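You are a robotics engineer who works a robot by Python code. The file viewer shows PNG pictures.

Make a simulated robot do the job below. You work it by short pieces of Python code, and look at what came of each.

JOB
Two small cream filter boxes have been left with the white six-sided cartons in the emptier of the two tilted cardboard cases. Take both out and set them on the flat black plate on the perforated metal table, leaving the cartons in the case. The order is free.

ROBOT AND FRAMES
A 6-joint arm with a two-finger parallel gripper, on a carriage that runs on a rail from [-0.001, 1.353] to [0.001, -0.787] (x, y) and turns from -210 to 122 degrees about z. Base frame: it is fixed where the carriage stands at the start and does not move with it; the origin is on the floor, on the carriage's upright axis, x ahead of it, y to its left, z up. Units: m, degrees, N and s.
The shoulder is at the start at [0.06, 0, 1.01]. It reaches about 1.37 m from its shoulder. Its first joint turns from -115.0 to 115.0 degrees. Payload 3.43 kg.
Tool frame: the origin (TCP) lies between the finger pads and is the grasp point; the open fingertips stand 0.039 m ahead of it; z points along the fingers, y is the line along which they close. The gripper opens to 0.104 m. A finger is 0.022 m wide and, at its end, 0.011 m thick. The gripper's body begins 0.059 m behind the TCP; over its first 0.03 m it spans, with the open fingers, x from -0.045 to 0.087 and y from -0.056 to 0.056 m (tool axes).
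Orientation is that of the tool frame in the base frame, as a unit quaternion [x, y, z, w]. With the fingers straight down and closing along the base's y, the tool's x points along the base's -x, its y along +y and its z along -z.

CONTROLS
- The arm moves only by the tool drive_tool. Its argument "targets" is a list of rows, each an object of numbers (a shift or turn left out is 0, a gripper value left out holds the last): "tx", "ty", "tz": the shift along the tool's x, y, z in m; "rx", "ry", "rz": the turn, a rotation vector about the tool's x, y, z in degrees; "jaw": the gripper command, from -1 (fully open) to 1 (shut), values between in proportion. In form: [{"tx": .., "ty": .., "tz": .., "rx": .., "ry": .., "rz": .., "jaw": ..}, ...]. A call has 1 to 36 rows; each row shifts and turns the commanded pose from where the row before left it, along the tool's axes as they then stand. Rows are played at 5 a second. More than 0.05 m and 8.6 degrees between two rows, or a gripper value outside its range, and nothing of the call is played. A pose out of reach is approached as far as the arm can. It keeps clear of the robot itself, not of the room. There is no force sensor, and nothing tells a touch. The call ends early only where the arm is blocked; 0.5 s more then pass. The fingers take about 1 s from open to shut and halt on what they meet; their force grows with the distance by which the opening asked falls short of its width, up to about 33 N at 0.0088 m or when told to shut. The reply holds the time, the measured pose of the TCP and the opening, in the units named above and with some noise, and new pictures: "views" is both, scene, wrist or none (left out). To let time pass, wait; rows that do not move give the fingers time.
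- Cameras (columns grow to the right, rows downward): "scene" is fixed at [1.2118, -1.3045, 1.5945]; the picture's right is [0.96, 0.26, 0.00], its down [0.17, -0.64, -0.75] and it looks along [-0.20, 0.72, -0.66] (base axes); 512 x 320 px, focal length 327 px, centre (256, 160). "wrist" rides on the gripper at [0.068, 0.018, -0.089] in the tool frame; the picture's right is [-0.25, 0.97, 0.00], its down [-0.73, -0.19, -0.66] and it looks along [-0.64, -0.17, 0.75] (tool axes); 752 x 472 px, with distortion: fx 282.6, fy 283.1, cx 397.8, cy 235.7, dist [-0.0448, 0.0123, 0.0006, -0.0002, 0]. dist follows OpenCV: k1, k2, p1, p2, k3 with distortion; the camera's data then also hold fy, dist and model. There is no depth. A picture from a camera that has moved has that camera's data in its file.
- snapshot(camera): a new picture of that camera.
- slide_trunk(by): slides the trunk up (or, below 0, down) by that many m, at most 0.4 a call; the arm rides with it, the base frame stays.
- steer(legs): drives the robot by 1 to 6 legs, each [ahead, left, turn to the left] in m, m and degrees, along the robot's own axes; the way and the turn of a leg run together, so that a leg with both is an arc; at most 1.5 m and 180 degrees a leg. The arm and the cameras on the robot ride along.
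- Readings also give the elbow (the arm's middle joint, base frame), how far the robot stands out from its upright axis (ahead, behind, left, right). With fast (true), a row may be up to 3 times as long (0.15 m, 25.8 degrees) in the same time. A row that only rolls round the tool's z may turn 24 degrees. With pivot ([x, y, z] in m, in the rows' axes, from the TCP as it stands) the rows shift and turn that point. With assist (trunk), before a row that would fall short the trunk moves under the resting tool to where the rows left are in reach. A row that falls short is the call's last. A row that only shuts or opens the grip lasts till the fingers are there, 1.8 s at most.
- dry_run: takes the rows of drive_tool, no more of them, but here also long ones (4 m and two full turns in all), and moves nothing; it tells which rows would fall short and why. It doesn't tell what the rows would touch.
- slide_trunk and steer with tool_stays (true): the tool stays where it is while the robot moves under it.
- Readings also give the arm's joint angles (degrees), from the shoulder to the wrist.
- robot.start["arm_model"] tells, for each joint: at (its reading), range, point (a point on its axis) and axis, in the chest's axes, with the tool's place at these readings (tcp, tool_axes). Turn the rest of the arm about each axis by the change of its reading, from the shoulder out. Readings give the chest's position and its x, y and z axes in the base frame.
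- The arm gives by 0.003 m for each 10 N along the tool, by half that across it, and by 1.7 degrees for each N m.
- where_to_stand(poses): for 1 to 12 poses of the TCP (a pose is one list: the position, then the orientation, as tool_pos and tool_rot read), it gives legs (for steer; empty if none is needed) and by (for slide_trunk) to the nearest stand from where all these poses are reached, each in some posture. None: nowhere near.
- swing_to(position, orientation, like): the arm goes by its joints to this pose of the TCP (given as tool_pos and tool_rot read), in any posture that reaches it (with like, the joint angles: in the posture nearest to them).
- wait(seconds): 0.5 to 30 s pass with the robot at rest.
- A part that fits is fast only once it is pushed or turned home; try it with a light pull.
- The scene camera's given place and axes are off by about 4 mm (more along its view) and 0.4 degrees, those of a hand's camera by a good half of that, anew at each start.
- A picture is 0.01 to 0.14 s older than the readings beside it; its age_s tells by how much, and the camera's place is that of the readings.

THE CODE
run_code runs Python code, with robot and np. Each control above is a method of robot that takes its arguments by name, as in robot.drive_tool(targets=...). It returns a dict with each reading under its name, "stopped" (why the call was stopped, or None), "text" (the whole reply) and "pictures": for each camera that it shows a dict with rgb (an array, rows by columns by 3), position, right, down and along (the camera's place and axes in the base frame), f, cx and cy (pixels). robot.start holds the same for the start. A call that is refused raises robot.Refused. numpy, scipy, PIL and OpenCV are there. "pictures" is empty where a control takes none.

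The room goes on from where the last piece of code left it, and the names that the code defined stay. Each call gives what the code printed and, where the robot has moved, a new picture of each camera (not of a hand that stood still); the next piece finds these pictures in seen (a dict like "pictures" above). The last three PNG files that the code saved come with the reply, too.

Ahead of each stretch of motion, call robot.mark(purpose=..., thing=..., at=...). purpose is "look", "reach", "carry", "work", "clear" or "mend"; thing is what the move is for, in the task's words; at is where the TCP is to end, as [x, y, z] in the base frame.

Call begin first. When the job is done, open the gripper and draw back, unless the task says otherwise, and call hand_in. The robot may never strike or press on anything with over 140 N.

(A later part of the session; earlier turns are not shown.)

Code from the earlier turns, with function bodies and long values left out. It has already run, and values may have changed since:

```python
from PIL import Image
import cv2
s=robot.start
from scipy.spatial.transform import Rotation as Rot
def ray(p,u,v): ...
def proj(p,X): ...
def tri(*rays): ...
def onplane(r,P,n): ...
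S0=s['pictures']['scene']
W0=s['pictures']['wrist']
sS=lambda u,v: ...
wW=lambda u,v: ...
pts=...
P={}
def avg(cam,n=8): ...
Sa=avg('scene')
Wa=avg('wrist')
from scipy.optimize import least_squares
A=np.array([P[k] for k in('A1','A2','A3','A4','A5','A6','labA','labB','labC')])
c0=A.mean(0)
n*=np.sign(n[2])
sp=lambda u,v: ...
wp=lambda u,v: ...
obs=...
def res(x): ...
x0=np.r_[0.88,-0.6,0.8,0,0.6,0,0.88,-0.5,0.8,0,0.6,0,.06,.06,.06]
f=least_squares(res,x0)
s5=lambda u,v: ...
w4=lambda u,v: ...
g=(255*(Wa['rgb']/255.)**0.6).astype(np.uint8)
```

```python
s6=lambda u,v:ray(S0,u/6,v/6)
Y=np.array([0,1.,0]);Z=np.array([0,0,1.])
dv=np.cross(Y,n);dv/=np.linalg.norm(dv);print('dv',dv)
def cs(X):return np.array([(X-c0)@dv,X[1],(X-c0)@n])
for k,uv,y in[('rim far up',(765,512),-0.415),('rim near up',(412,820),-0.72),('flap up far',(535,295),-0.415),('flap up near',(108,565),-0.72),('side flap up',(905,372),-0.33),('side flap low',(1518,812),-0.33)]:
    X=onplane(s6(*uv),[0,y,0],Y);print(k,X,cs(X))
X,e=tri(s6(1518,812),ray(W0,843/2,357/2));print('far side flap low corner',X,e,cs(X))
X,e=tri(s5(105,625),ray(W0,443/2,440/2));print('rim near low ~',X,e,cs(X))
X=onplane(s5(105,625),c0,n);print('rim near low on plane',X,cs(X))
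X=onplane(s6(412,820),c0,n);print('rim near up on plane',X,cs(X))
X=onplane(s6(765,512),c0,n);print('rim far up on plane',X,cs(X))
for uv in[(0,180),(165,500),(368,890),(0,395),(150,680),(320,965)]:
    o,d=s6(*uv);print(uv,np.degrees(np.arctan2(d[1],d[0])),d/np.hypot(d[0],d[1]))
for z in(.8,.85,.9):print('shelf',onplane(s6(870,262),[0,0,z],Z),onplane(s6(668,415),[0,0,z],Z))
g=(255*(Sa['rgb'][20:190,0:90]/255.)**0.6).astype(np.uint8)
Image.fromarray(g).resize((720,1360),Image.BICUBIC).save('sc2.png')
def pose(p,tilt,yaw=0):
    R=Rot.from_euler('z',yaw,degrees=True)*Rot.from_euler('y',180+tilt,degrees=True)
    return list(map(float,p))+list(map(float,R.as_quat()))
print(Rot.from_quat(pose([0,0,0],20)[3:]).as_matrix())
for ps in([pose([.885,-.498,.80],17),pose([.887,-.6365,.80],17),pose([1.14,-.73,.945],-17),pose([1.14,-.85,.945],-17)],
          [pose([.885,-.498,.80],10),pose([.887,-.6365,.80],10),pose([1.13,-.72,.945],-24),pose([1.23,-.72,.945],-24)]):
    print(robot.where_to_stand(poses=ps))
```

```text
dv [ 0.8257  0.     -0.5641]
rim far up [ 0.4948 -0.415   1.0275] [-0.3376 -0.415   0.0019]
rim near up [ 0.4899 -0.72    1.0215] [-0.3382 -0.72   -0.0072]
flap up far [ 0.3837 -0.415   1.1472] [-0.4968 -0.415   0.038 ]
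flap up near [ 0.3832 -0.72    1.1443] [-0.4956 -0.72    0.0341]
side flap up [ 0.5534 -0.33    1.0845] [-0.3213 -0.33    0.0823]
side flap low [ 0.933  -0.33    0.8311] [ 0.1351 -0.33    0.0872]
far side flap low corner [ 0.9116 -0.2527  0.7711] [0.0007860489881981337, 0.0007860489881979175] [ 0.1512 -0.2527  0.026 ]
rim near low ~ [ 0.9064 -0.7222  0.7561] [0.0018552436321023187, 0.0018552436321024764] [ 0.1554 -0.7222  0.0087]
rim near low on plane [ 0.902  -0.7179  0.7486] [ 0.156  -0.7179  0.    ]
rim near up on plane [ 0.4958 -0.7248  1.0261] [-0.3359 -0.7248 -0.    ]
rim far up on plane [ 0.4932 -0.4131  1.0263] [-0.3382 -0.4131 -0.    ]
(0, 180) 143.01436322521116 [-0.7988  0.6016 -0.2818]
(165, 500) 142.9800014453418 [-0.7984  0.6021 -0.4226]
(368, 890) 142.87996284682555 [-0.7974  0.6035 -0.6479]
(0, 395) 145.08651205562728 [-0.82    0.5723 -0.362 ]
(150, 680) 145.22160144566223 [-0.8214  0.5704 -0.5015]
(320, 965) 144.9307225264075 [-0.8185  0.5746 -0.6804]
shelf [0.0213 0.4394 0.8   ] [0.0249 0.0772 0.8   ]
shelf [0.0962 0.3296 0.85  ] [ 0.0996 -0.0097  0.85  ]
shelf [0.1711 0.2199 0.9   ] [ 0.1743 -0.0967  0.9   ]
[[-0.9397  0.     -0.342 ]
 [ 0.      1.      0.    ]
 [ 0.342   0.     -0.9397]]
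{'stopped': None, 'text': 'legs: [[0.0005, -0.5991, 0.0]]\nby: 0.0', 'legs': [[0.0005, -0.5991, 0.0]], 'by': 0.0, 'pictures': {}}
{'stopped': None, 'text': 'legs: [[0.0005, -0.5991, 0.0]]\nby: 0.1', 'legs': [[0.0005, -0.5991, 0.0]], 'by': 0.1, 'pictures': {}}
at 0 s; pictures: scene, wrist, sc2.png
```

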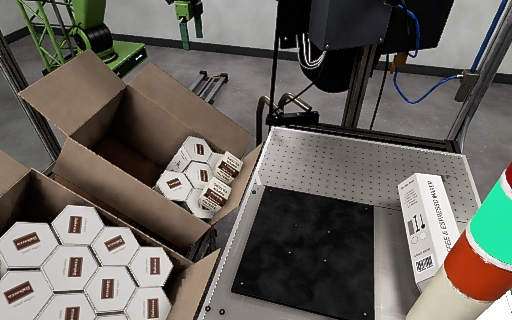

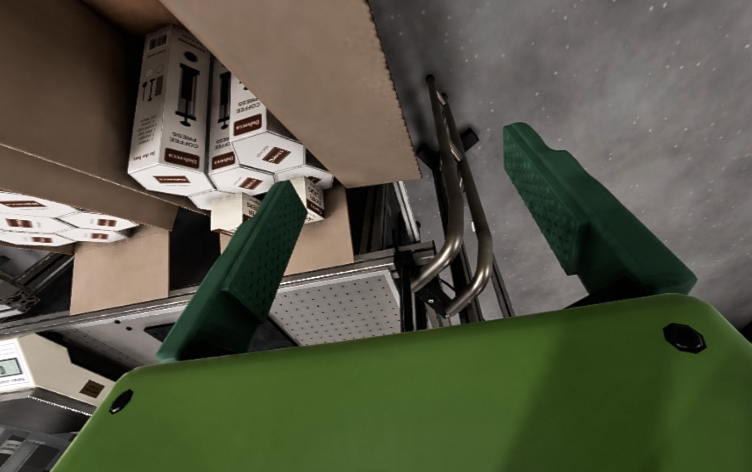

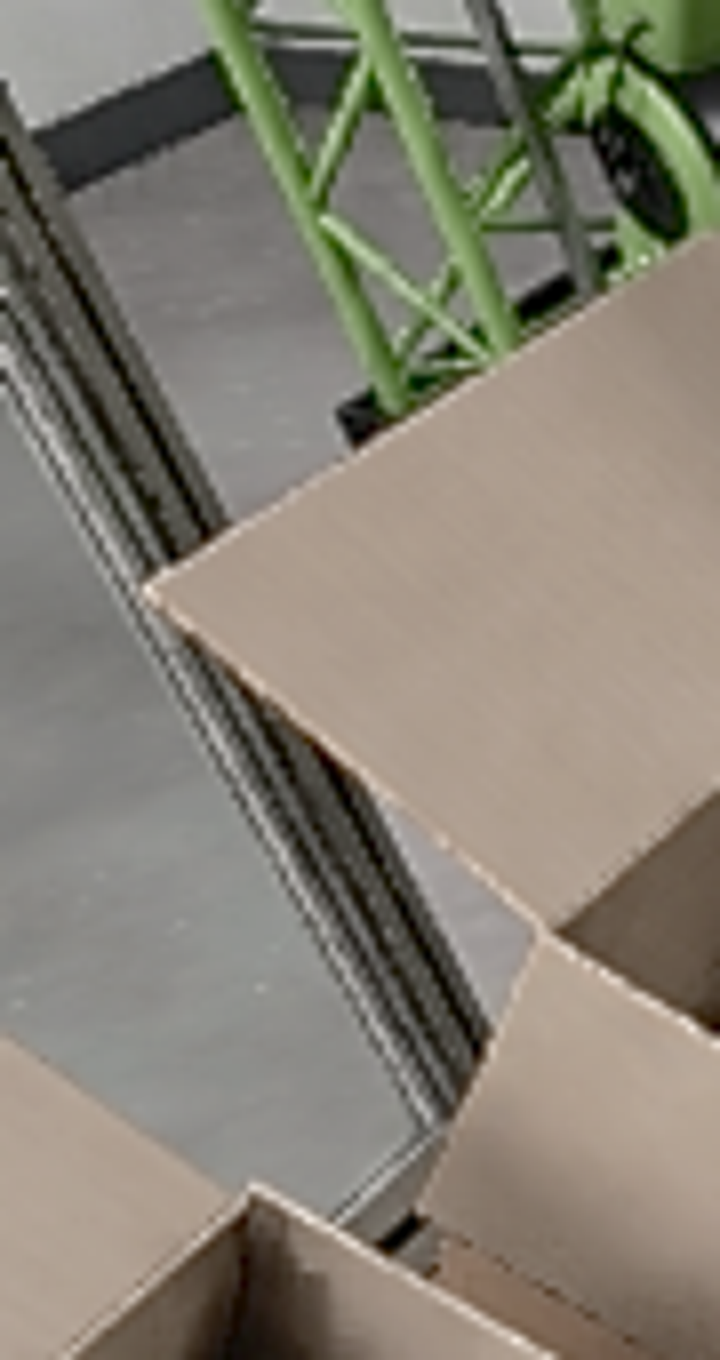

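```python
print('pane bar',[onplane(ray(S0,u,v),[0,0,.82],Z) for u,v in[(55,161.25),(41.25,173.1)]])
robot.mark(purpose='reach',thing='cream filter box',at=[0.697,-0.555,1.177])
r=robot.steer(legs=[[0,-0.31,0]])
print(r['text'])
S1=avg('scene',4);W1=avg('wrist',4)
Image.fromarray(W1['rgb']).resize((1504,944),Image.BICUBIC).save('wr2.png')
Image.fromarray(S1['rgb'][0:200,0:300]).resize((1500,1000),Image.BICUBIC).save('sc2.png')
```

```text
pane bar [array([ 0.2875, -0.6508,  0.82  ]), array([ 0.2855, -0.715 ,  0.82  ])]
time: 2.4
tool_pos: [0.6973, -0.5542, 1.1773]
tool_rot: [0.0, 1.0, 0.0, 0.0]
opening: 0.1039
joint angles: [21.0, 21.1, 0.0, 106.8, 0.0, 52.1, -21.0]
elbow: [0.3343, -0.4162, 1.636]
trunk travel left (down, up): [-0.625, 0.365]
robot x, y, heading: [-0.0021, -0.3102, 0.1]
stands out: [0.768, 0.308, 1.893, 0.708]
chest position: [0.0011, -0.3089, 1.0095]
chest axes: [[1.0, -0.0002, 0.0], [0.0002, 1.0, 0.0], [0.0, 0.0, 1.0]]
at 2 s; pictures: scene, wrist, wr2.png, sc2.png
```

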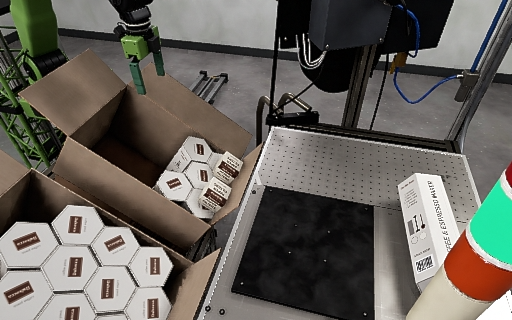

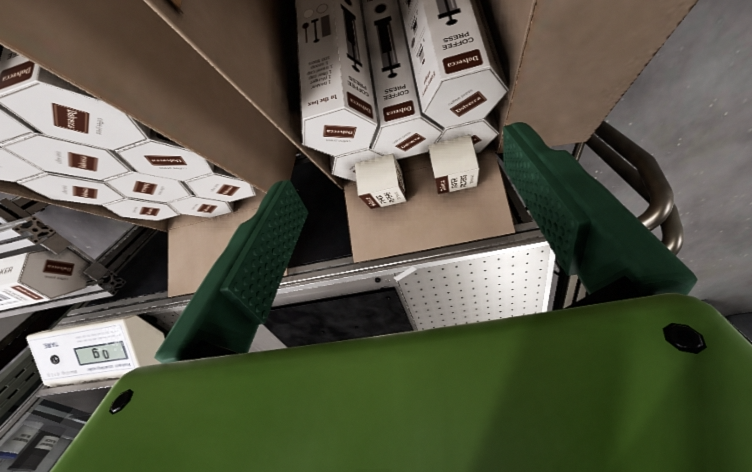

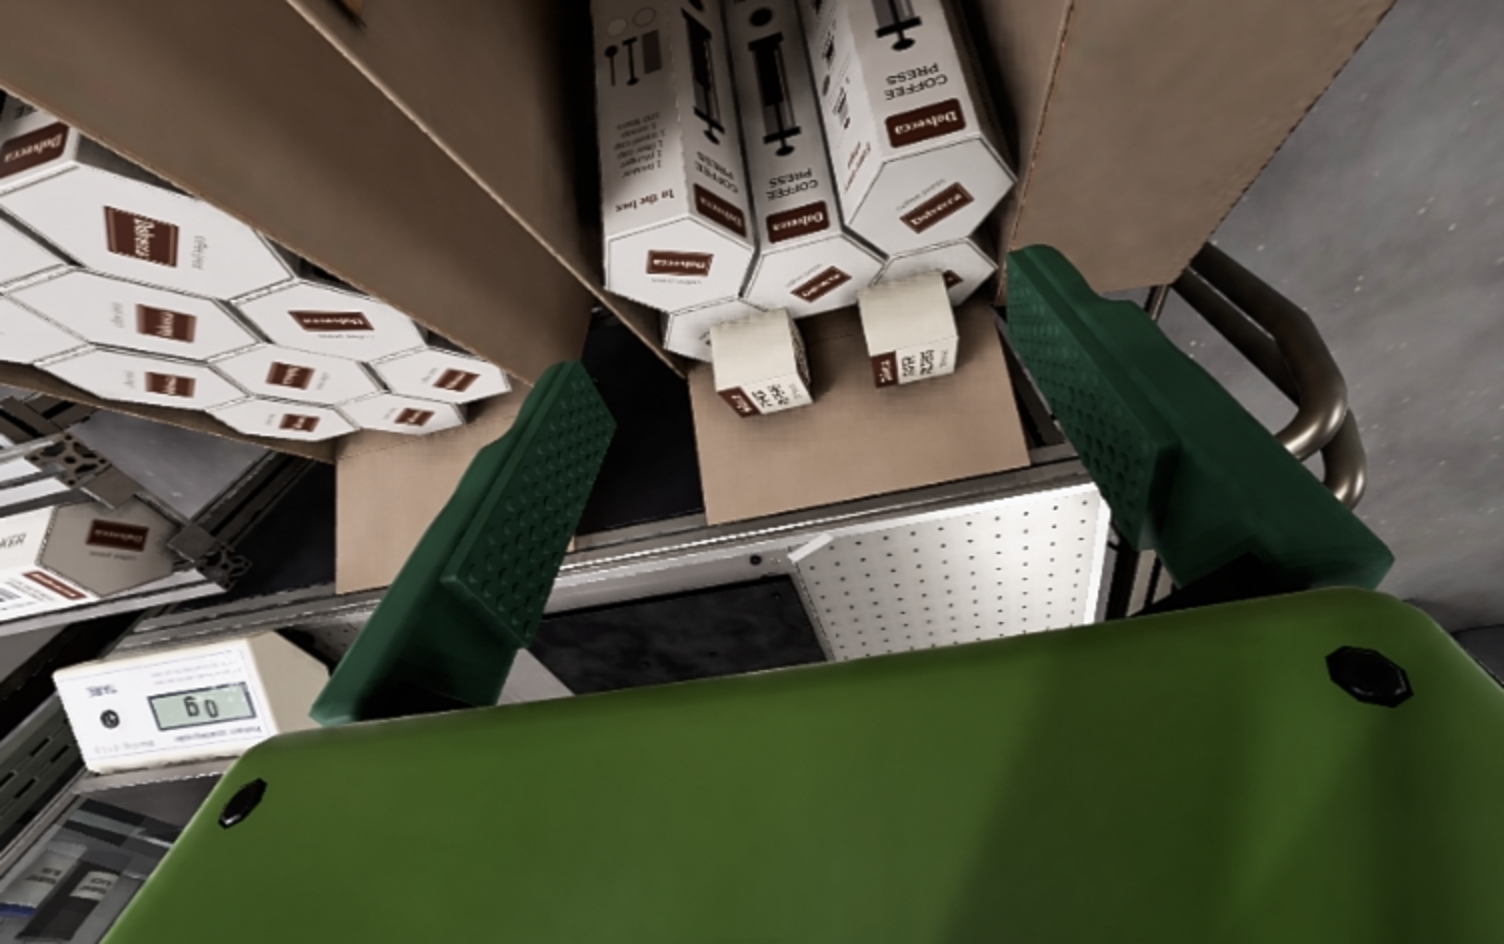

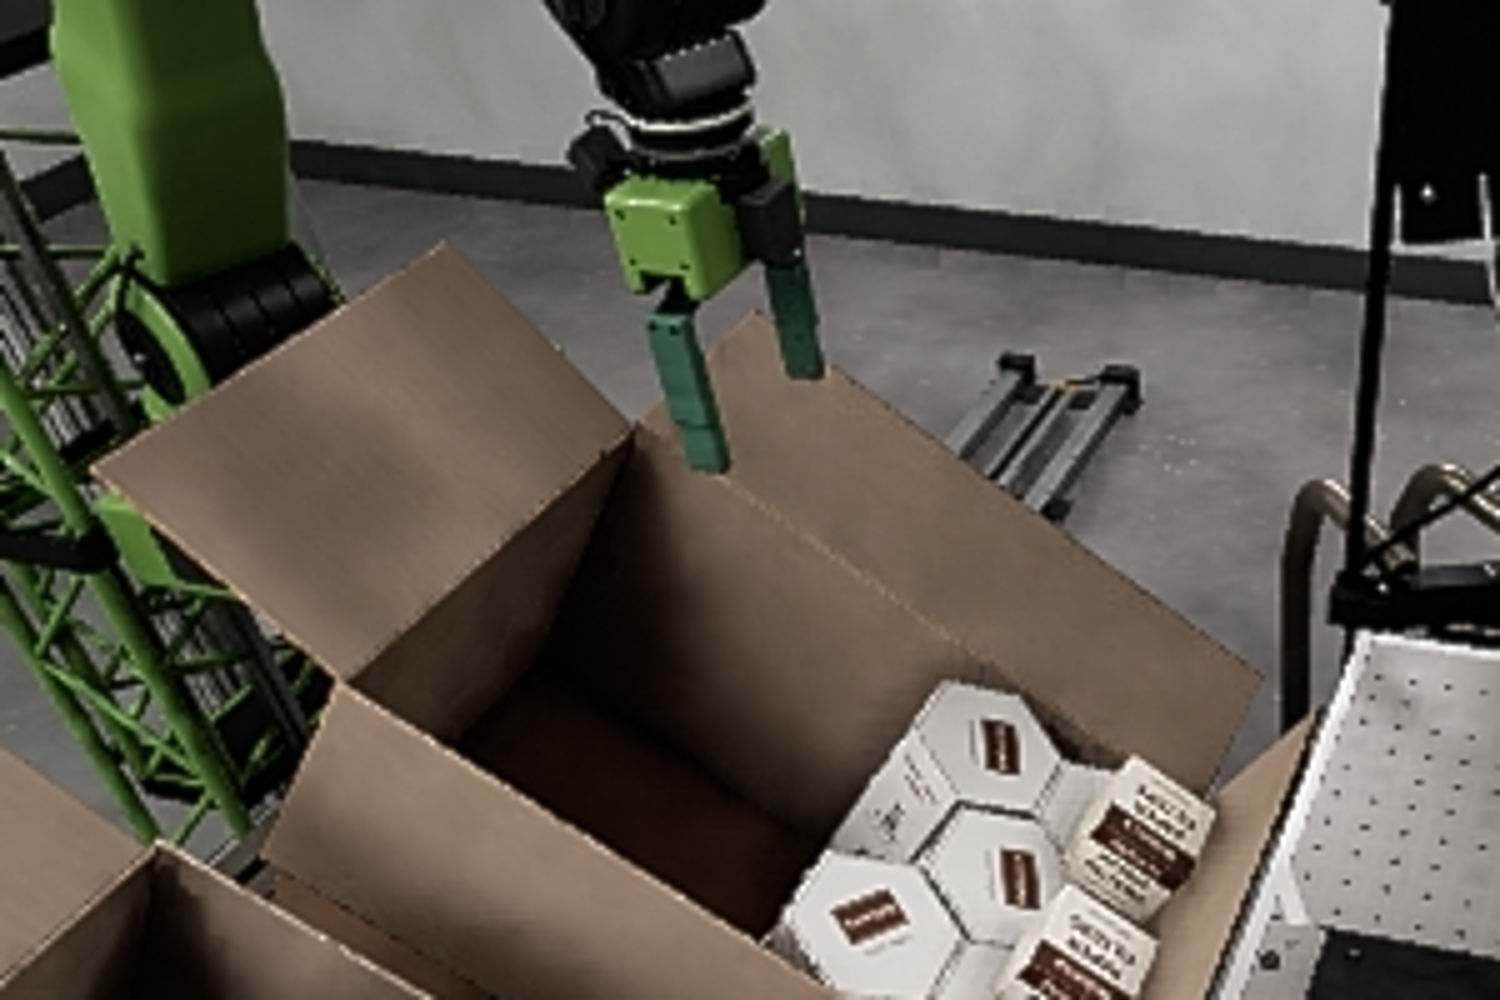

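```python
def overlay(p,x,box,scale,name,idx=(0,1)):
    u0,v0,u1,v1=box
    im=np.array(Image.fromarray(p['rgb'][v0:v1,u0:u1]).resize(((u1-u0)*scale,(v1-v0)*scale),Image.BICUBIC))
    off=.5 if 'dist' in p else 0
    for i in idx:
        R=Rot.from_rotvec(x[6*i+3:6*i+6]).as_matrix()
        for sg in[(a,b,c) for a in(-1,1) for b in(-1,1) for c in(-1,1)]:
            uv=(proj(p,x[6*i:6*i+3]+R@(np.array(sg)*x[12:15]/2))[0]+off-[u0,v0])*scale
            cv2.circle(im,tuple(int(round(t)) for t in uv),3,(255,0,0) if sg[2]>0 else(0,120,255),-1)
    Image.fromarray(im).save(name)
overlay(W1,f.x,(340,120,500,220),10,'wr2.png')
g=(255*(W1['rgb'][240:360,240:450]/255.)**0.6).astype(np.uint8)
Image.fromarray(g).resize((1680,960),Image.BICUBIC).save('wr3.png')
```

```text
at 2 s; pictures: wr2.png, wr3.png
```

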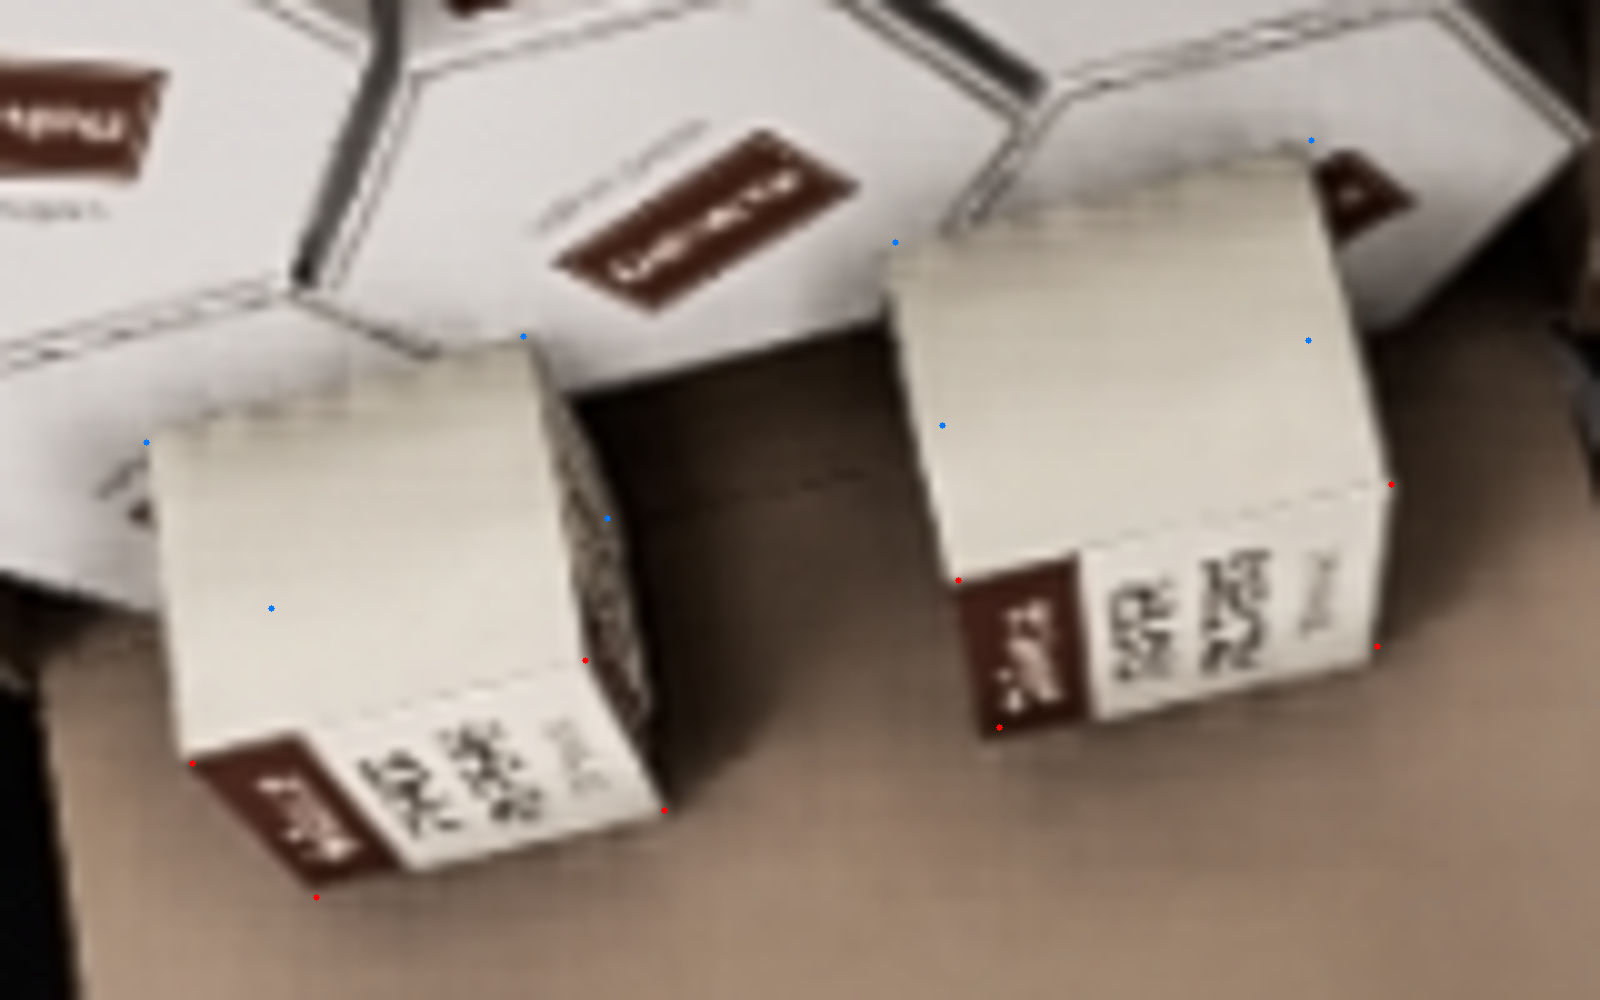

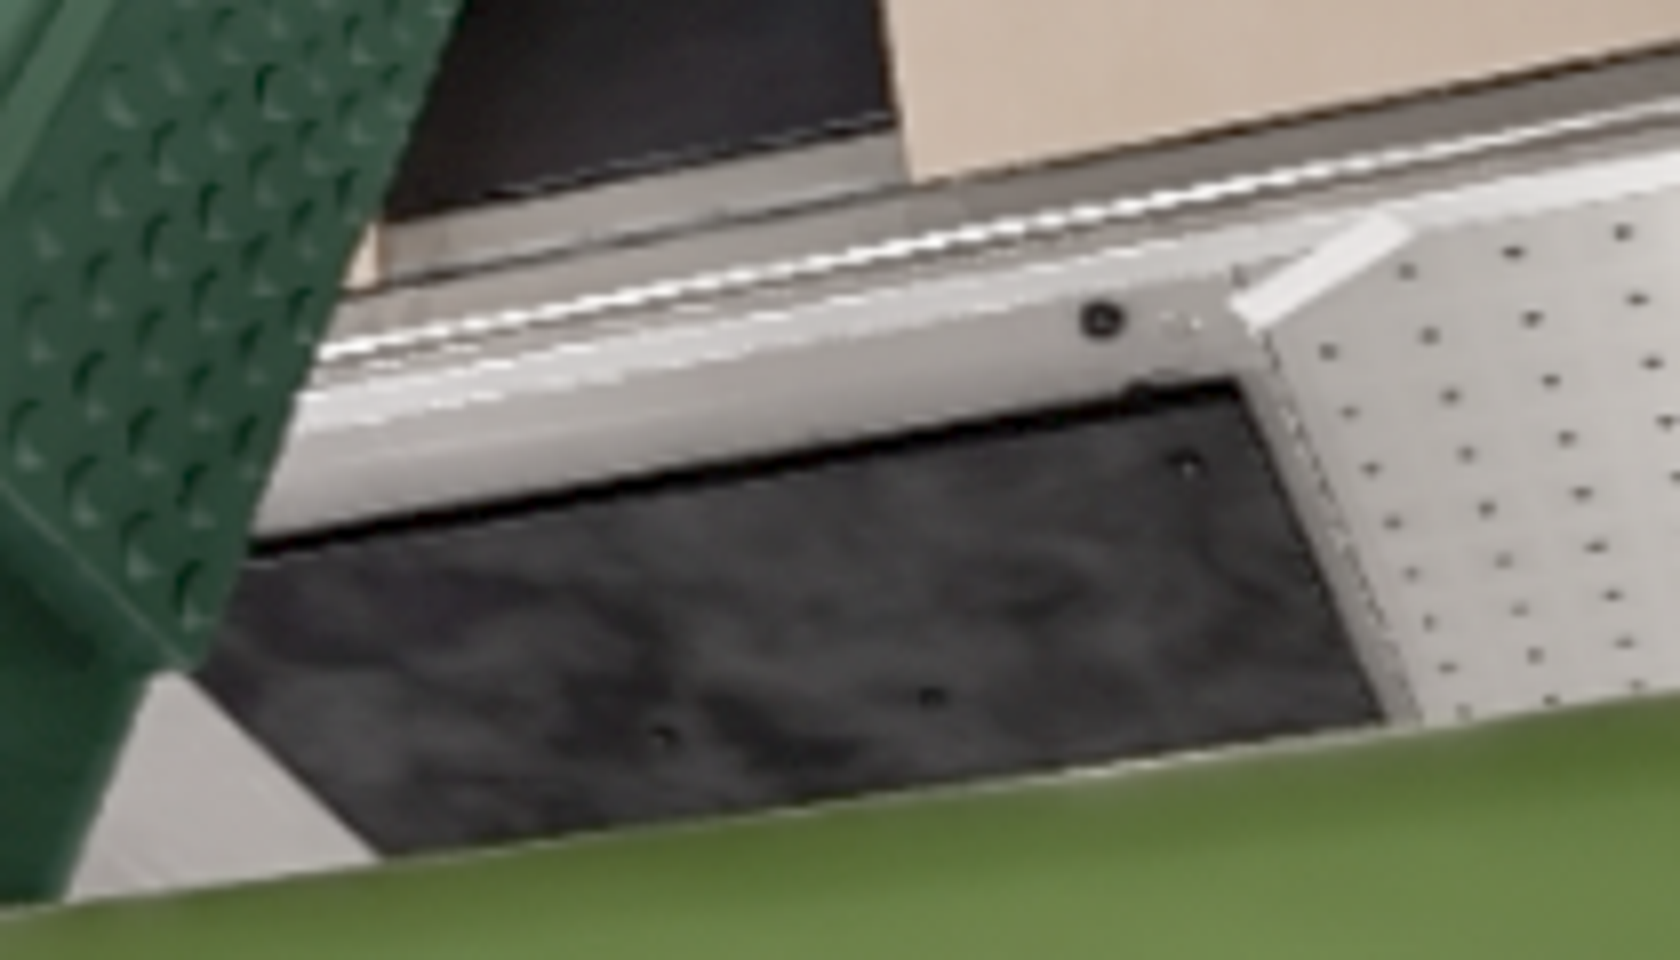

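```python
w10=lambda u,v:np.array([340+u/10-.5,120+v/10-.5])
obs[0]+=[(W1,(-1,-1,-1),w10(148,437)),(W1,(-1,1,-1),w10(528,340)),(W1,(-1,-1,1),w10(183,760)),(W1,(-1,1,1),w10(585,658)),(W1,(1,-1,1),w10(312,890)),(W1,(1,1,1),w10(665,808))]
obs[1]+=[(W1,(-1,-1,-1),w10(882,250)),(W1,(-1,1,-1),w10(1305,150)),(W1,(-1,-1,1),w10(952,582)),(W1,(-1,1,1),w10(1392,480)),(W1,(1,-1,1),w10(980,742)),(W1,(1,1,1),w10(1372,660))]
f=least_squares(res,f.x);print(f.x,np.abs(f.fun).max(),f.fun.std())
for i in(0,1):print(Rot.from_rotvec(f.x[6*i+3:6*i+6]).as_euler('yxz',degrees=True),cs(f.x[6*i:6*i+3]))
w8=lambda u,v:ray(W1,240+u/8-.5,240+v/8-.5)
for k,(a,b) in {'screwFL':((404,454),(1187,463)),'mid1':((530,626),(930,697)),'mid2':((498,763),(663,738)),'cornerFL':((377,430),(1243,402)),'bolt':((319,460),(1102,320))}.items():
    print(k,*tri(s5(*a),w8(*b)))
print('flap corner',*tri(ray(W1,1030/2,465/2),w4(1177,250)))
print('flap corner2',*tri(w8(912,183),s5(243,527)))

def cur(r): return np.array(r['tool_pos'],float),Rot.from_quat(r['tool_rot'])
def Rt(tilt,yaw=0): return Rot.from_euler('z',yaw,degrees=True)*Rot.from_euler('y',180+tilt,degrees=True)
def jawfor(w): return float(np.clip(1-2*w/0.104,-1,1))
def rows_from(p,R,poses,jaws=None):
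    rows=[]
    for k,(q,Q) in enumerate(poses):
        t=R.inv().apply(np.array(q)-p);w=(R.inv()*Q).as_rotvec(degrees=True)
        row=dict(zip(('tx','ty','tz','rx','ry','rz'),map(float,np.r_[t,w])))
        if jaws is not None and jaws[k] is not None: row['jaw']=float(jaws[k])
        rows.append(row);p,R=np.array(q),Q
    return rows
from math import comb
def bez(ctrl,u):
    ctrl=np.array(ctrl,float);m=len(ctrl)-1
    return sum(comb(m,i)*np.outer((1-u)**(m-i)*u**i,ctrl[i]) for i in range(m+1))
def path(ctrl,R0,R1,N,rot=(0,1),a=.25,b=.35):
    # N poses along a Bezier curve, speeding up over the first share a and slowing over the last share b
    u=np.linspace(0,1,400);C=bez(ctrl,u);L=np.r_[0,np.cumsum(np.linalg.norm(np.diff(C,axis=0),axis=1))];L/=L[-1]
    t=(np.arange(N)+.5)/N;v=np.minimum(1,np.minimum(t/a,(1-t)/b)*.85+.15);sN=np.cumsum(v)/v.sum()
    w=(R0.inv()*R1).as_rotvec();out=[]
    for x in sN:
        q=np.array([np.interp(x,L,C[:,j]) for j in range(3)])
        h=np.clip((x-rot[0])/(rot[1]-rot[0]),0,1);h=h*h*(3-2*h)*.5+h*.5
        out.append((q,R0*Rot.from_rotvec(w*h)))
    return out
TILT=34.3;G=12.0
Rg=Rt(G);zg=Rg.as_matrix()[:,2]
Bc=[f.x[0:3].copy(),f.x[6:9].copy()]
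grasp=[c-zg*0.016 for c in Bc];print('grasp',grasp)
hover=[g-zg*0.16 for g in grasp];print('hover',hover)
p,R=cur(r)
ps=path([p,(p+hover[1])/2+[0.02,0,0.03],hover[1]],R,Rg,10)
rows=rows_from(p,R,ps);print(max(np.linalg.norm([x['tx'],x['ty'],x['tz']]) for x in rows))
print(robot.dry_run(targets=rows)['text'])
# arm clearance over the case's upper flap (x 0.383, z 1.147)
def arm(tcp,R,zs,yc=-0.309):
    w=np.array(tcp)-R.as_matrix()[:,2]*0.2145;sh=np.array([0.061,yc,zs]);d=w-sh;h=np.hypot(*d[:2]);D=np.linalg.norm(d)
    if D>1.152:return 'far',D
    el=np.arctan2(d[2],h)+np.arccos((.6915**2+D*D-.462**2)/(2*.6915*D))
    rad=(0.383-.061)*h/d[0]
    return round(D,3),'axis over flap',round((zs+rad*np.tan(el)-1.147)*np.cos(el),3),'y',round(yc+d[1]/h*rad,3),'elbow z',round(zs+.6915*np.sin(el),3)
print(arm(hover[1],Rg,1.01))
for zs in(1.26,1.30,1.33):
    print(zs,[arm(g,Rg,zs) for g in grasp],arm([1.13,-.84,.96],Rt(G-TILT),zs),arm([1.13,-.72,.96],Rt(G-TILT),zs))
```

```text
[ 0.8867 -0.6362  0.7989 -0.0123  0.5941  0.0171  0.886  -0.4998  0.7982
  0.0007  0.6096  0.0129  0.0714  0.073   0.0643] 1.4649812044512487 0.4788427835089985
[34.0439 -0.3829  1.1252] [ 0.115  -0.6362  0.0333]
[34.9252  0.2568  0.6798] [ 0.1148 -0.4998  0.0329]
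screwFL [ 1.0829 -0.6753  0.9139] [0.0005517261400526839, 0.0005517261400526762]
mid1 [ 1.1727 -0.7773  0.9139] [0.0017773654441589552, 0.0017773654441590257]
mid2 [ 1.1723 -0.8612  0.915 ] [0.0013438394700778606, 0.0013438394700778622]
cornerFL [ 1.0637 -0.6567  0.9114] [0.0011042968274268044, 0.0011042968274267225]
bolt [ 1.0349 -0.6835  0.904 ] [0.00047379931977883016, 0.0004737993197787477]
flap corner [ 1.0017 -0.4143  0.8775] [0.0009554652529566847, 0.0009554652529566143]
flap corner2 [ 1.0008 -0.7234  0.8797] [0.0004094747823477406, 0.000409474782347815]
grasp [array([ 0.89  , -0.6362,  0.8146]), array([ 0.8893, -0.4998,  0.8139])]
hover [array([ 0.9233, -0.6362,  0.9711]), array([ 0.9226, -0.4998,  0.9704])]
0.04165355308782379
every row is in reach
(np.float64(0.942), 'axis over flap', np.float64(0.096), 'y', np.float64(-0.377), 'elbow z', np.float64(1.438))
1.26 [(np.float64(0.962), 'axis over flap', np.float64(0.184), 'y', np.float64(-0.43), 'elbow z', np.float64(1.408)), (np.float64(0.924), 'axis over flap', np.float64(0.19), 'y', np.float64(-0.379), 'elbow z', np.float64(1.428))] (np.float64(1.126), 'axis over flap', np.float64(0.145), 'y', np.float64(-0.482), 'elbow z', np.float64(1.321)) (np.float64(1.075), 'axis over flap', np.float64(0.182), 'y', np.float64(-0.443), 'elbow z', np.float64(1.402))
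1.3 [(np.float64(0.973), 'axis over flap', np.float64(0.207), 'y', np.float64(-0.43), 'elbow z', np.float64(1.413)), (np.float64(0.935), 'axis over flap', np.float64(0.213), 'y', np.float64(-0.379), 'elbow z', np.float64(1.433))] (np.float64(1.13), 'axis over flap', np.float64(0.167), 'y', np.float64(-0.482), 'elbow z', np.float64(1.327)) (np.float64(1.079), 'axis over flap', np.float64(0.207), 'y', np.float64(-0.443), 'elbow z', np.float64(1.411))
1.33 [(np.float64(0.982), 'axis over flap', np.float64(0.224), 'y', np.float64(-0.43), 'elbow z', np.float64(1.415)), (np.float64(0.945), 'axis over flap', np.float64(0.231), 'y', np.float64(-0.379), 'elbow z', np.float64(1.435))] (np.float64(1.134), 'axis over flap', np.float64(0.182), 'y', np.float64(-0.482), 'elbow z', np.float64(1.328)) (np.float64(1.083), 'axis over flap', np.float64(0.225), 'y', np.float64(-0.443), 'elbow z', np.float64(1.416))
at 2 s; pictures: scene, wrist
```

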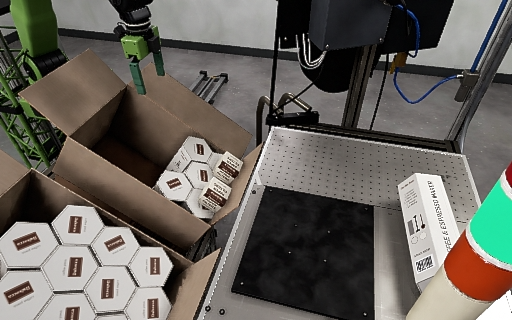

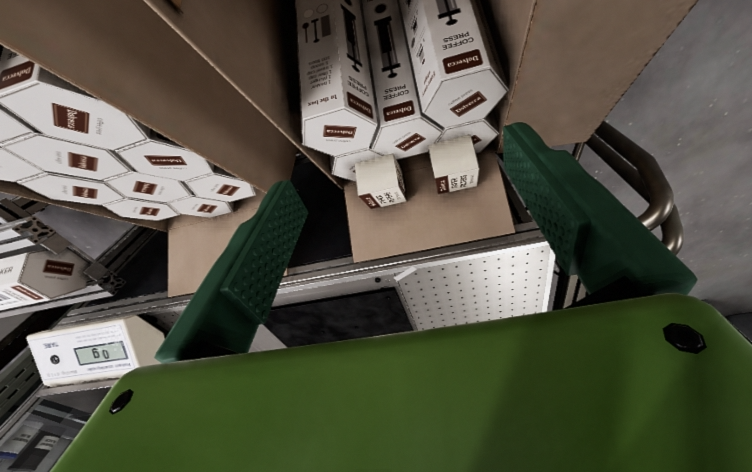

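```python
h0=np.array([0.897,-0.636,1.03]);print(arm(h0,Rg,1.01))
p,R=cur(r)
ps=path([p,[0.87,-0.63,1.14],h0],R,Rg,9)
rows=rows_from(p,R,ps);print(max(np.linalg.norm([x['tx'],x['ty'],x['tz']]) for x in rows))
robot.mark(purpose='reach',thing='first cream filter box',at=h0.tolist())
r=robot.drive_tool(targets=rows);print(r['text'])
if r['stopped'] is None:
    r=robot.slide_trunk(by=0.27,tool_stays=True);print(r['text'])
W2=avg('wrist',4)
uv=proj(W2,Bc[0])[0];print(uv)
overlay(W2,f.x,(280,60,620,280),5,'wr2.png')
```

```text
(np.float64(0.967), 'axis over flap', np.float64(0.116), 'y', np.float64(-0.429), 'elbow z', np.float64(1.454))
0.04106824056338515
time: 4.5
tool_pos: [0.8978, -0.636, 1.0281]
tool_rot: [0.001, 0.994, 0.001, -0.105]
opening: 0.1039
joint angles: [20.3, 46.3, 0.0, 77.1, -4.5, 67.9, -18.1]
elbow: [0.5592, -0.4937, 1.4528]
joints allow a turn about the tool's z of: [190.0, -150.0]
trunk travel left (down, up): [-0.625, 0.365]
robot x, y, heading: [-0.0021, -0.3107, 0.1]
stands out: [1.01, 0.308, 1.893, 0.707]
chest position: [-0.0004, -0.3103, 1.01]
chest axes: [[1.0, -0.0001, 0.0], [0.0001, 1.0, 0.0], [0.0, 0.0, 1.0]]
time: 9.1
tool_pos: [0.8973, -0.6361, 1.0278]
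tool_rot: [0.001, 0.995, 0.0, -0.104]
opening: 0.1039
joint angles: [20.3, 60.8, 0.0, 82.0, -5.5, 48.5, -16.1]
elbow: [0.6442, -0.5255, 1.5775]
trunk travel left (down, up): [-0.895, 0.095]
robot x, y, heading: [-0.0021, -0.3107, 0.1]
stands out: [1.011, 0.308, 1.893, 0.707]
chest position: [-0.0007, -0.3094, 1.2803]
chest axes: [[1.0, -0.0001, 0.0], [0.0001, 1.0, 0.0], [0.0, 0.0, 1.0]]
[407.6394 119.7471]
at 9 s; pictures: scene, wrist, wr2.png
```

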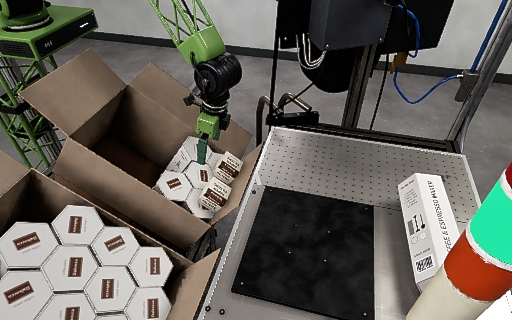

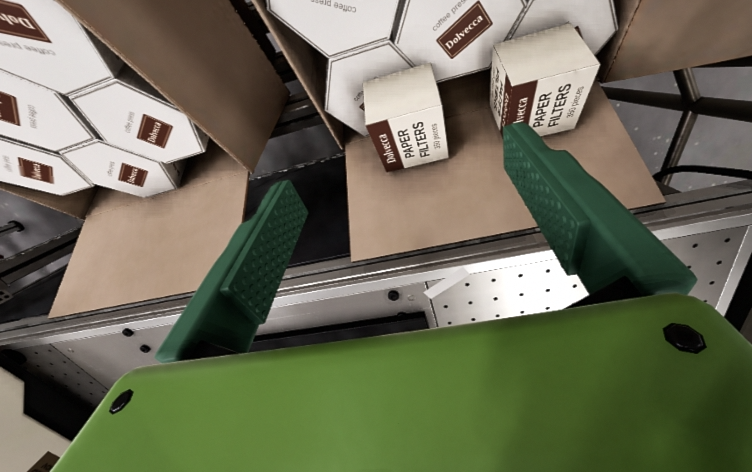

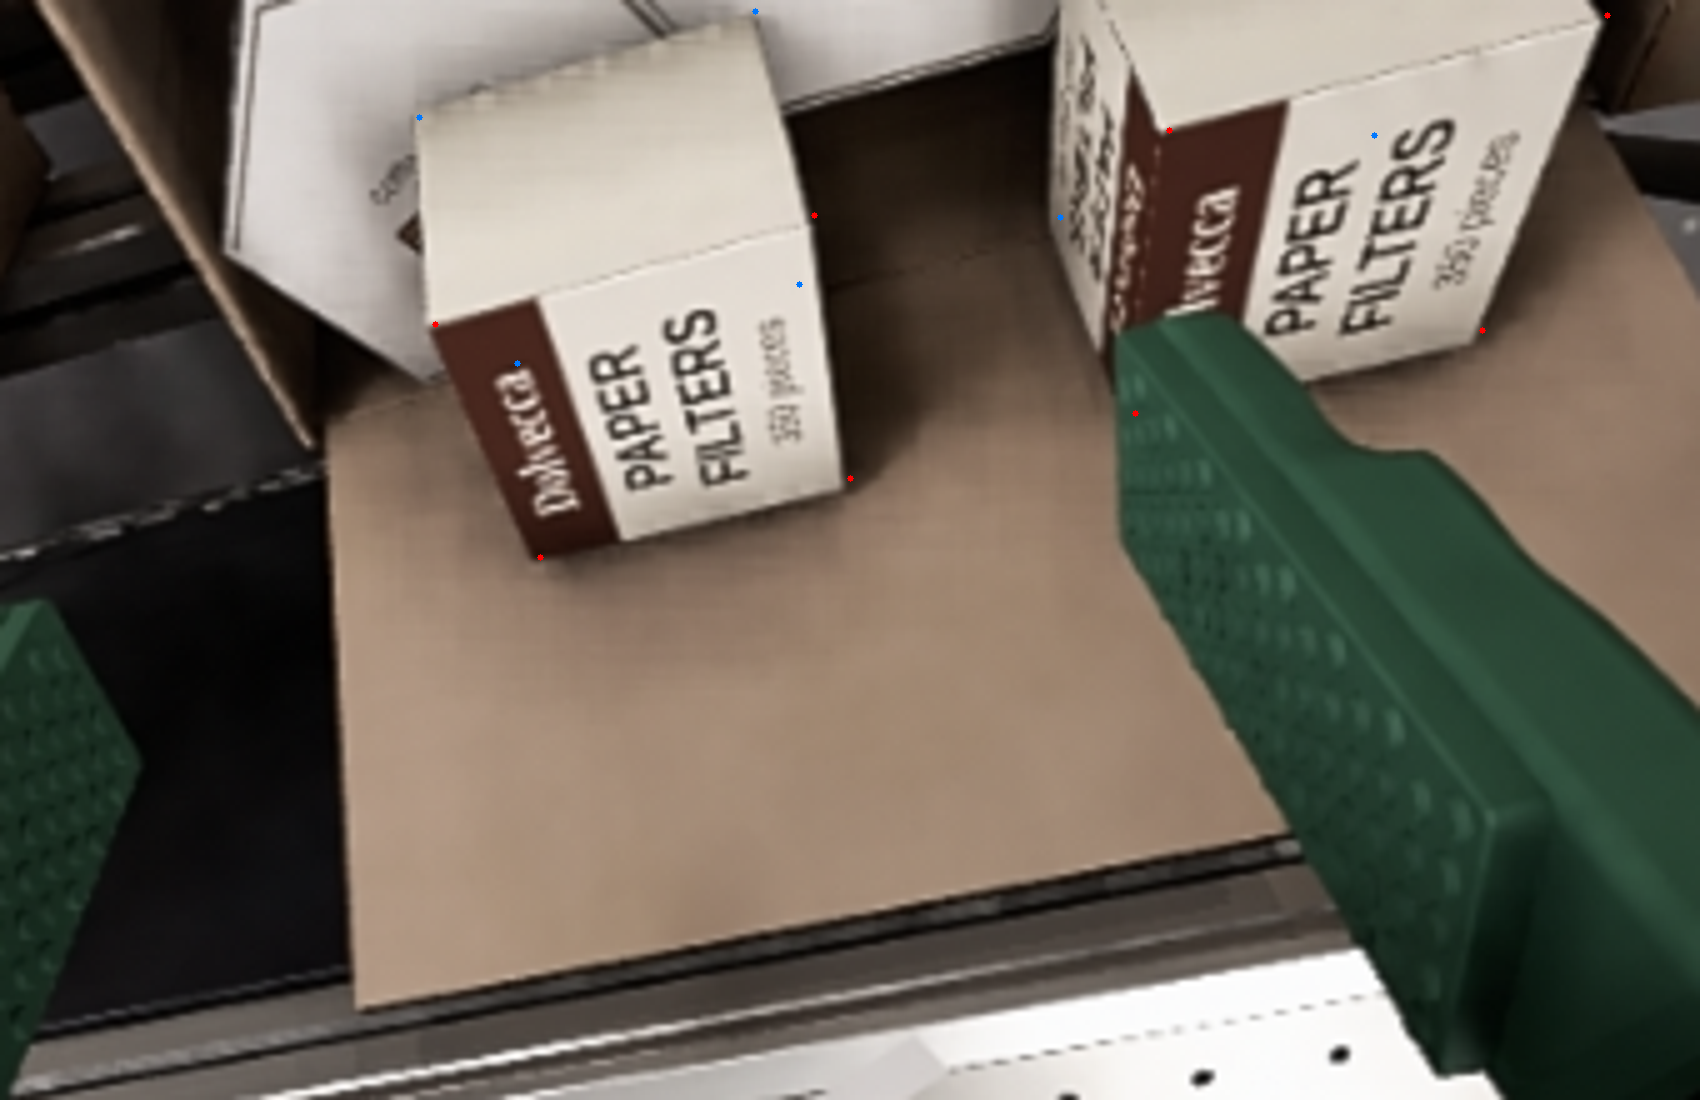

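```python
w5=lambda u,v:np.array([280+u/5-.5,60+v/5-.5])
obs[0]+=[(W2,(-1,-1,-1),w5(417,118)),(W2,(-1,1,-1),w5(755,14)),(W2,(-1,-1,1),w5(432,326)),(W2,(-1,1,1),w5(808,221)),(W2,(1,-1,1),w5(535,562)),(W2,(1,1,1),w5(843,488))]
obs[1]+=[(W2,(-1,-1,1),w5(1163,132)),(W2,(-1,1,1),w5(1600,20)),(W2,(1,1,1),w5(1474,342))]
f=least_squares(res,f.x);print(f.x,np.abs(f.fun).max(),f.fun.std())
for i in(0,1):print(Rot.from_rotvec(f.x[6*i+3:6*i+6]).as_euler('yxz',degrees=True))
Bc=[f.x[0:3].copy(),f.x[6:9].copy()]
grasp=[c-zg*0.016 for c in Bc];print(grasp)
p,_=cur(r)
ps=path([p,grasp[0]-zg*0.06,grasp[0]],Rg,Rg,9,b=.5)
rows=rows_from(p,Rg,ps)+[{'jaw':jawfor(0.063)}]
print(max(np.linalg.norm([x.get('tx',0),x.get('ty',0),x.get('tz',0)]) for x in rows))
d=robot.dry_run(targets=rows)['text'];print(d)
if 'every row' in d:
    robot.mark(purpose='reach',thing='first cream filter box',at=grasp[0].tolist())
    r=robot.drive_tool(targets=rows);print(r['text'])
```

```text
[ 0.8875 -0.6371  0.7983 -0.0093  0.5935  0.0086  0.8868 -0.5002  0.797
  0.0044  0.6089  0.0076  0.0725  0.0728  0.0646] 1.4664203643514497 0.5059931753956434
[34.0086 -0.36    0.619 ]
[34.8874  0.3687  0.3362]
[array([ 0.8908, -0.6371,  0.8139]), array([ 0.8902, -0.5002,  0.8127])]
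0.034760674748724275
every row is in reach
time: 11.9
tool_pos: [0.891, -0.6386, 0.8136]
tool_rot: [0.001, 0.994, 0.0, -0.105]
opening: 0.074
joint angles: [20.5, 75.3, 0.0, 76.9, -6.7, 39.2, -14.8]
elbow: [0.6961, -0.5467, 1.4113]
joints allow a turn about the tool's z of: [180.0, -150.0]
trunk travel left (down, up): [-0.895, 0.095]
robot x, y, heading: [0.0013, -0.3113, -0.5]
stands out: [1.003, 0.308, 1.893, 0.707]
chest position: [-0.0007, -0.3094, 1.2802]
chest axes: [[1.0, -0.0001, 0.0], [0.0001, 1.0, 0.0], [0.0, 0.0, 1.0]]
at 12 s; pictures: scene, wrist
```

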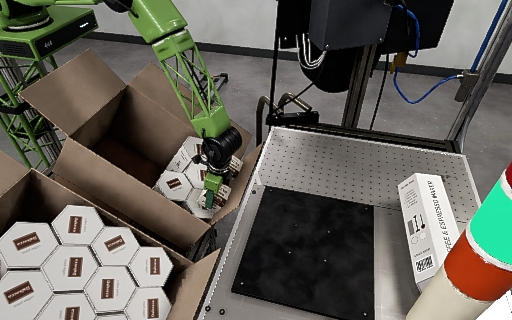

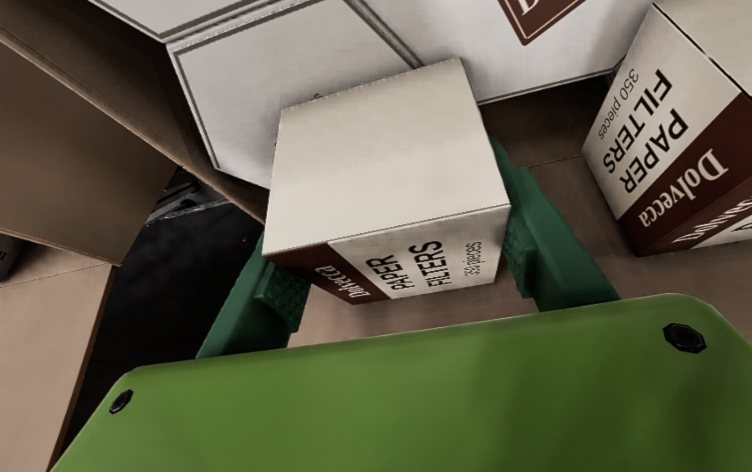

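```python
dims=np.array([0.0728,0.074,0.065])
def fitbox(views,x0):
    def rr(x):
        R=Rot.from_rotvec(x[3:]).as_matrix()
        return np.concatenate([proj(p,x[:3]+R@(np.array(sg)*dims/2))[0]-uv for p,sg,uv in views])
    o=least_squares(rr,x0);return o.x,o.fun
W3=avg('wrist',3)
def refine(p,pts):
    g=cv2.cvtColor(p['rgb'],cv2.COLOR_RGB2GRAY).astype(np.float32)
    return cv2.cornerSubPix(g,np.array(pts,np.float32).reshape(-1,1,2),(3,3),(-1,-1),(3,30,.01)).reshape(-1,2)
SG=[(-1,-1,-1),(-1,1,-1),(-1,-1,1),(-1,1,1),(1,-1,1),(1,1,1)]
pp=[(281,109),(460,57),(262,254),(511,204),(352,305),(494,282)]
xb,e=fitbox([(W3,a,np.array(b,float)) for a,b in zip(SG,pp)],f.x[:6]);print(xb,np.round(e,1),Rot.from_rotvec(xb[3:]).as_euler('yxz',degrees=True))
p,R=cur(r)
CORN=np.array([(a,b,c) for a in(-1,1) for b in(-1,1) for c in(-1,1)])*dims/2
def plan_carry(p,R,bc,btilt,target,N,c1,c2):
    relp=R.inv().apply(bc-p);relR=R.inv()*Rot.from_euler('y',btilt,degrees=True)
    Rp=relR.inv();pp=np.array([target[0],target[1],0.912+dims[2]/2])-Rp.apply(relp)
    ps=path([p,p+c1,pp+c2,pp],R,Rp,N,rot=(.12,.8),a=.2,b=.35)
    ed=np.array([a+(b-a)*t for a in CORN for b in CORN for t in(0,.25,.5)])
    for q,Q in ps:
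        X=q+Q.apply(relp+relR.apply(ed))
        m=X[:,0]>0.99
        body=q+Q.apply([[.087,0,-.059],[-.045,0,-.059]])
        print(q,'tilt %.0f'%(Q*relR).as_euler('yxz',degrees=True)[0],'lowz %.3f'%X[:,2].min(),'over table %.3f'%(X[m,2].min() if m.any() else 9),'wall gap %.3f'%(0.152-((X-c0)@dv)[X[:,2]<.9].max() if (X[:,2]<.9).any() else 9),'body z %.3f'%body[:,2].min(),arm(q,Q,1.28)[:3:2])
    return ps,pp,Rp
ps,place0,Rp=plan_carry(p,Rg,xb[:3],34.3,(1.125,-0.845),20,np.array([0.0,0,0.24]),np.array([-0.01,0.01,0.13]))
rows=rows_from(p,Rg,ps);print(max(np.linalg.norm([x['tx'],x['ty'],x['tz']]) for x in rows),max(abs(x['ry']) for x in rows))
print(robot.dry_run(targets=rows)['text'])
```

```text
[ 0.8885 -0.6377  0.7982  0.0011  0.6036  0.001 ] [ 0.5  1.2  0.9  0.1 -0.8  0.5  0.2 -0.5 -0.7 -0.7 -0.2 -0.7] [34.5834  0.0754  0.0377]
[ 0.8911 -0.6387  0.8215] tilt 34 lowz 0.759 over table 9.000 wall gap 0.003 body z 0.870 (np.float64(0.967), np.float64(0.198))
[ 0.8917 -0.6392  0.836 ] tilt 34 lowz 0.773 over table 9.000 wall gap 0.011 body z 0.884 (np.float64(0.964), np.float64(0.203))
[ 0.8935 -0.6409  0.857 ] tilt 34 lowz 0.794 over table 9.000 wall gap 0.021 body z 0.905 (np.float64(0.962), np.float64(0.211))
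[ 0.898 -0.645  0.884] tilt 33 lowz 0.821 over table 9.000 wall gap 0.032 body z 0.933 (np.float64(0.959), np.float64(0.221))
[ 0.9059 -0.6521  0.9131] tilt 31 lowz 0.851 over table 9.000 wall gap 0.040 body z 0.965 (np.float64(0.955), np.float64(0.232))
[ 0.9169 -0.6621  0.9403] tilt 28 lowz 0.879 over table 9.000 wall gap 0.044 body z 0.995 (np.float64(0.953), np.float64(0.241))
[ 0.9308 -0.6747  0.9649] tilt 24 lowz 0.905 over table 9.000 wall gap 9.000 body z 1.022 (np.float64(0.955), np.float64(0.249))
[ 0.9473 -0.6897  0.9863] tilt 20 lowz 0.928 over table 0.989 wall gap 9.000 body z 1.042 (np.float64(0.961), np.float64(0.254))
[ 0.966  -0.7068  1.0041] tilt 16 lowz 0.947 over table 0.947 wall gap 9.000 body z 1.053 (np.float64(0.97), np.float64(0.257))
[ 0.9865 -0.7254  1.018 ] tilt 12 lowz 0.963 over table 0.963 wall gap 9.000 body z 1.061 (np.float64(0.982), np.float64(0.258))
[ 1.0083 -0.7452  1.0276] tilt 8 lowz 0.975 over table 0.975 wall gap 9.000 body z 1.064 (np.float64(0.997), np.float64(0.255))
[ 1.0309 -0.7658  1.0326] tilt 5 lowz 0.982 over table 0.982 wall gap 9.000 body z 1.063 (np.float64(1.015), np.float64(0.25))
[ 1.0538 -0.7866  1.0323] tilt 2 lowz 0.984 over table 0.984 wall gap 9.000 body z 1.057 (np.float64(1.036), np.float64(0.241))
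[ 1.0748 -0.8058  1.0265] tilt 0 lowz 0.980 over table 0.980 wall gap 9.000 body z 1.048 (np.float64(1.058), np.float64(0.228))
[ 1.0917 -0.8213  1.0159] tilt 0 lowz 0.969 over table 0.969 wall gap 9.000 body z 1.037 (np.float64(1.081), np.float64(0.212))
[ 1.104  -0.8326  1.0023] tilt 0 lowz 0.956 over table 0.956 wall gap 9.000 body z 1.024 (np.float64(1.098), np.float64(0.197))
[ 1.1117 -0.8397  0.9879] tilt 0 lowz 0.941 over table 0.941 wall gap 9.000 body z 1.010 (np.float64(1.109), np.float64(0.184))
[ 1.1159 -0.8435  0.9751] tilt 0 lowz 0.928 over table 0.928 wall gap 9.000 body z 0.997 (np.float64(1.116), np.float64(0.174))
[ 1.1177 -0.8453  0.9651] tilt 0 lowz 0.918 over table 0.918 wall gap 9.000 body z 0.987 (np.float64(1.119), np.float64(0.167))
[ 1.1184 -0.8459  0.9587] tilt 0 lowz 0.912 over table 0.912 wall gap 9.000 body z 0.980 (np.float64(1.121), np.float64(0.164))
0.03096126520955989 4.101051150506665
would fall short: row 6, 7, 8, 9, 10, 11, 12, 13, 14, 15, 16, 17, 18, 19, 20 (row 6: the arm would meet the robot's body; short by 0.026 m and 3.0 degrees; no clear posture reaches the last pose from here; with assist the robot looks for a place from which the rows are in reach)
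at 12 s; pictures: scene, wrist
```

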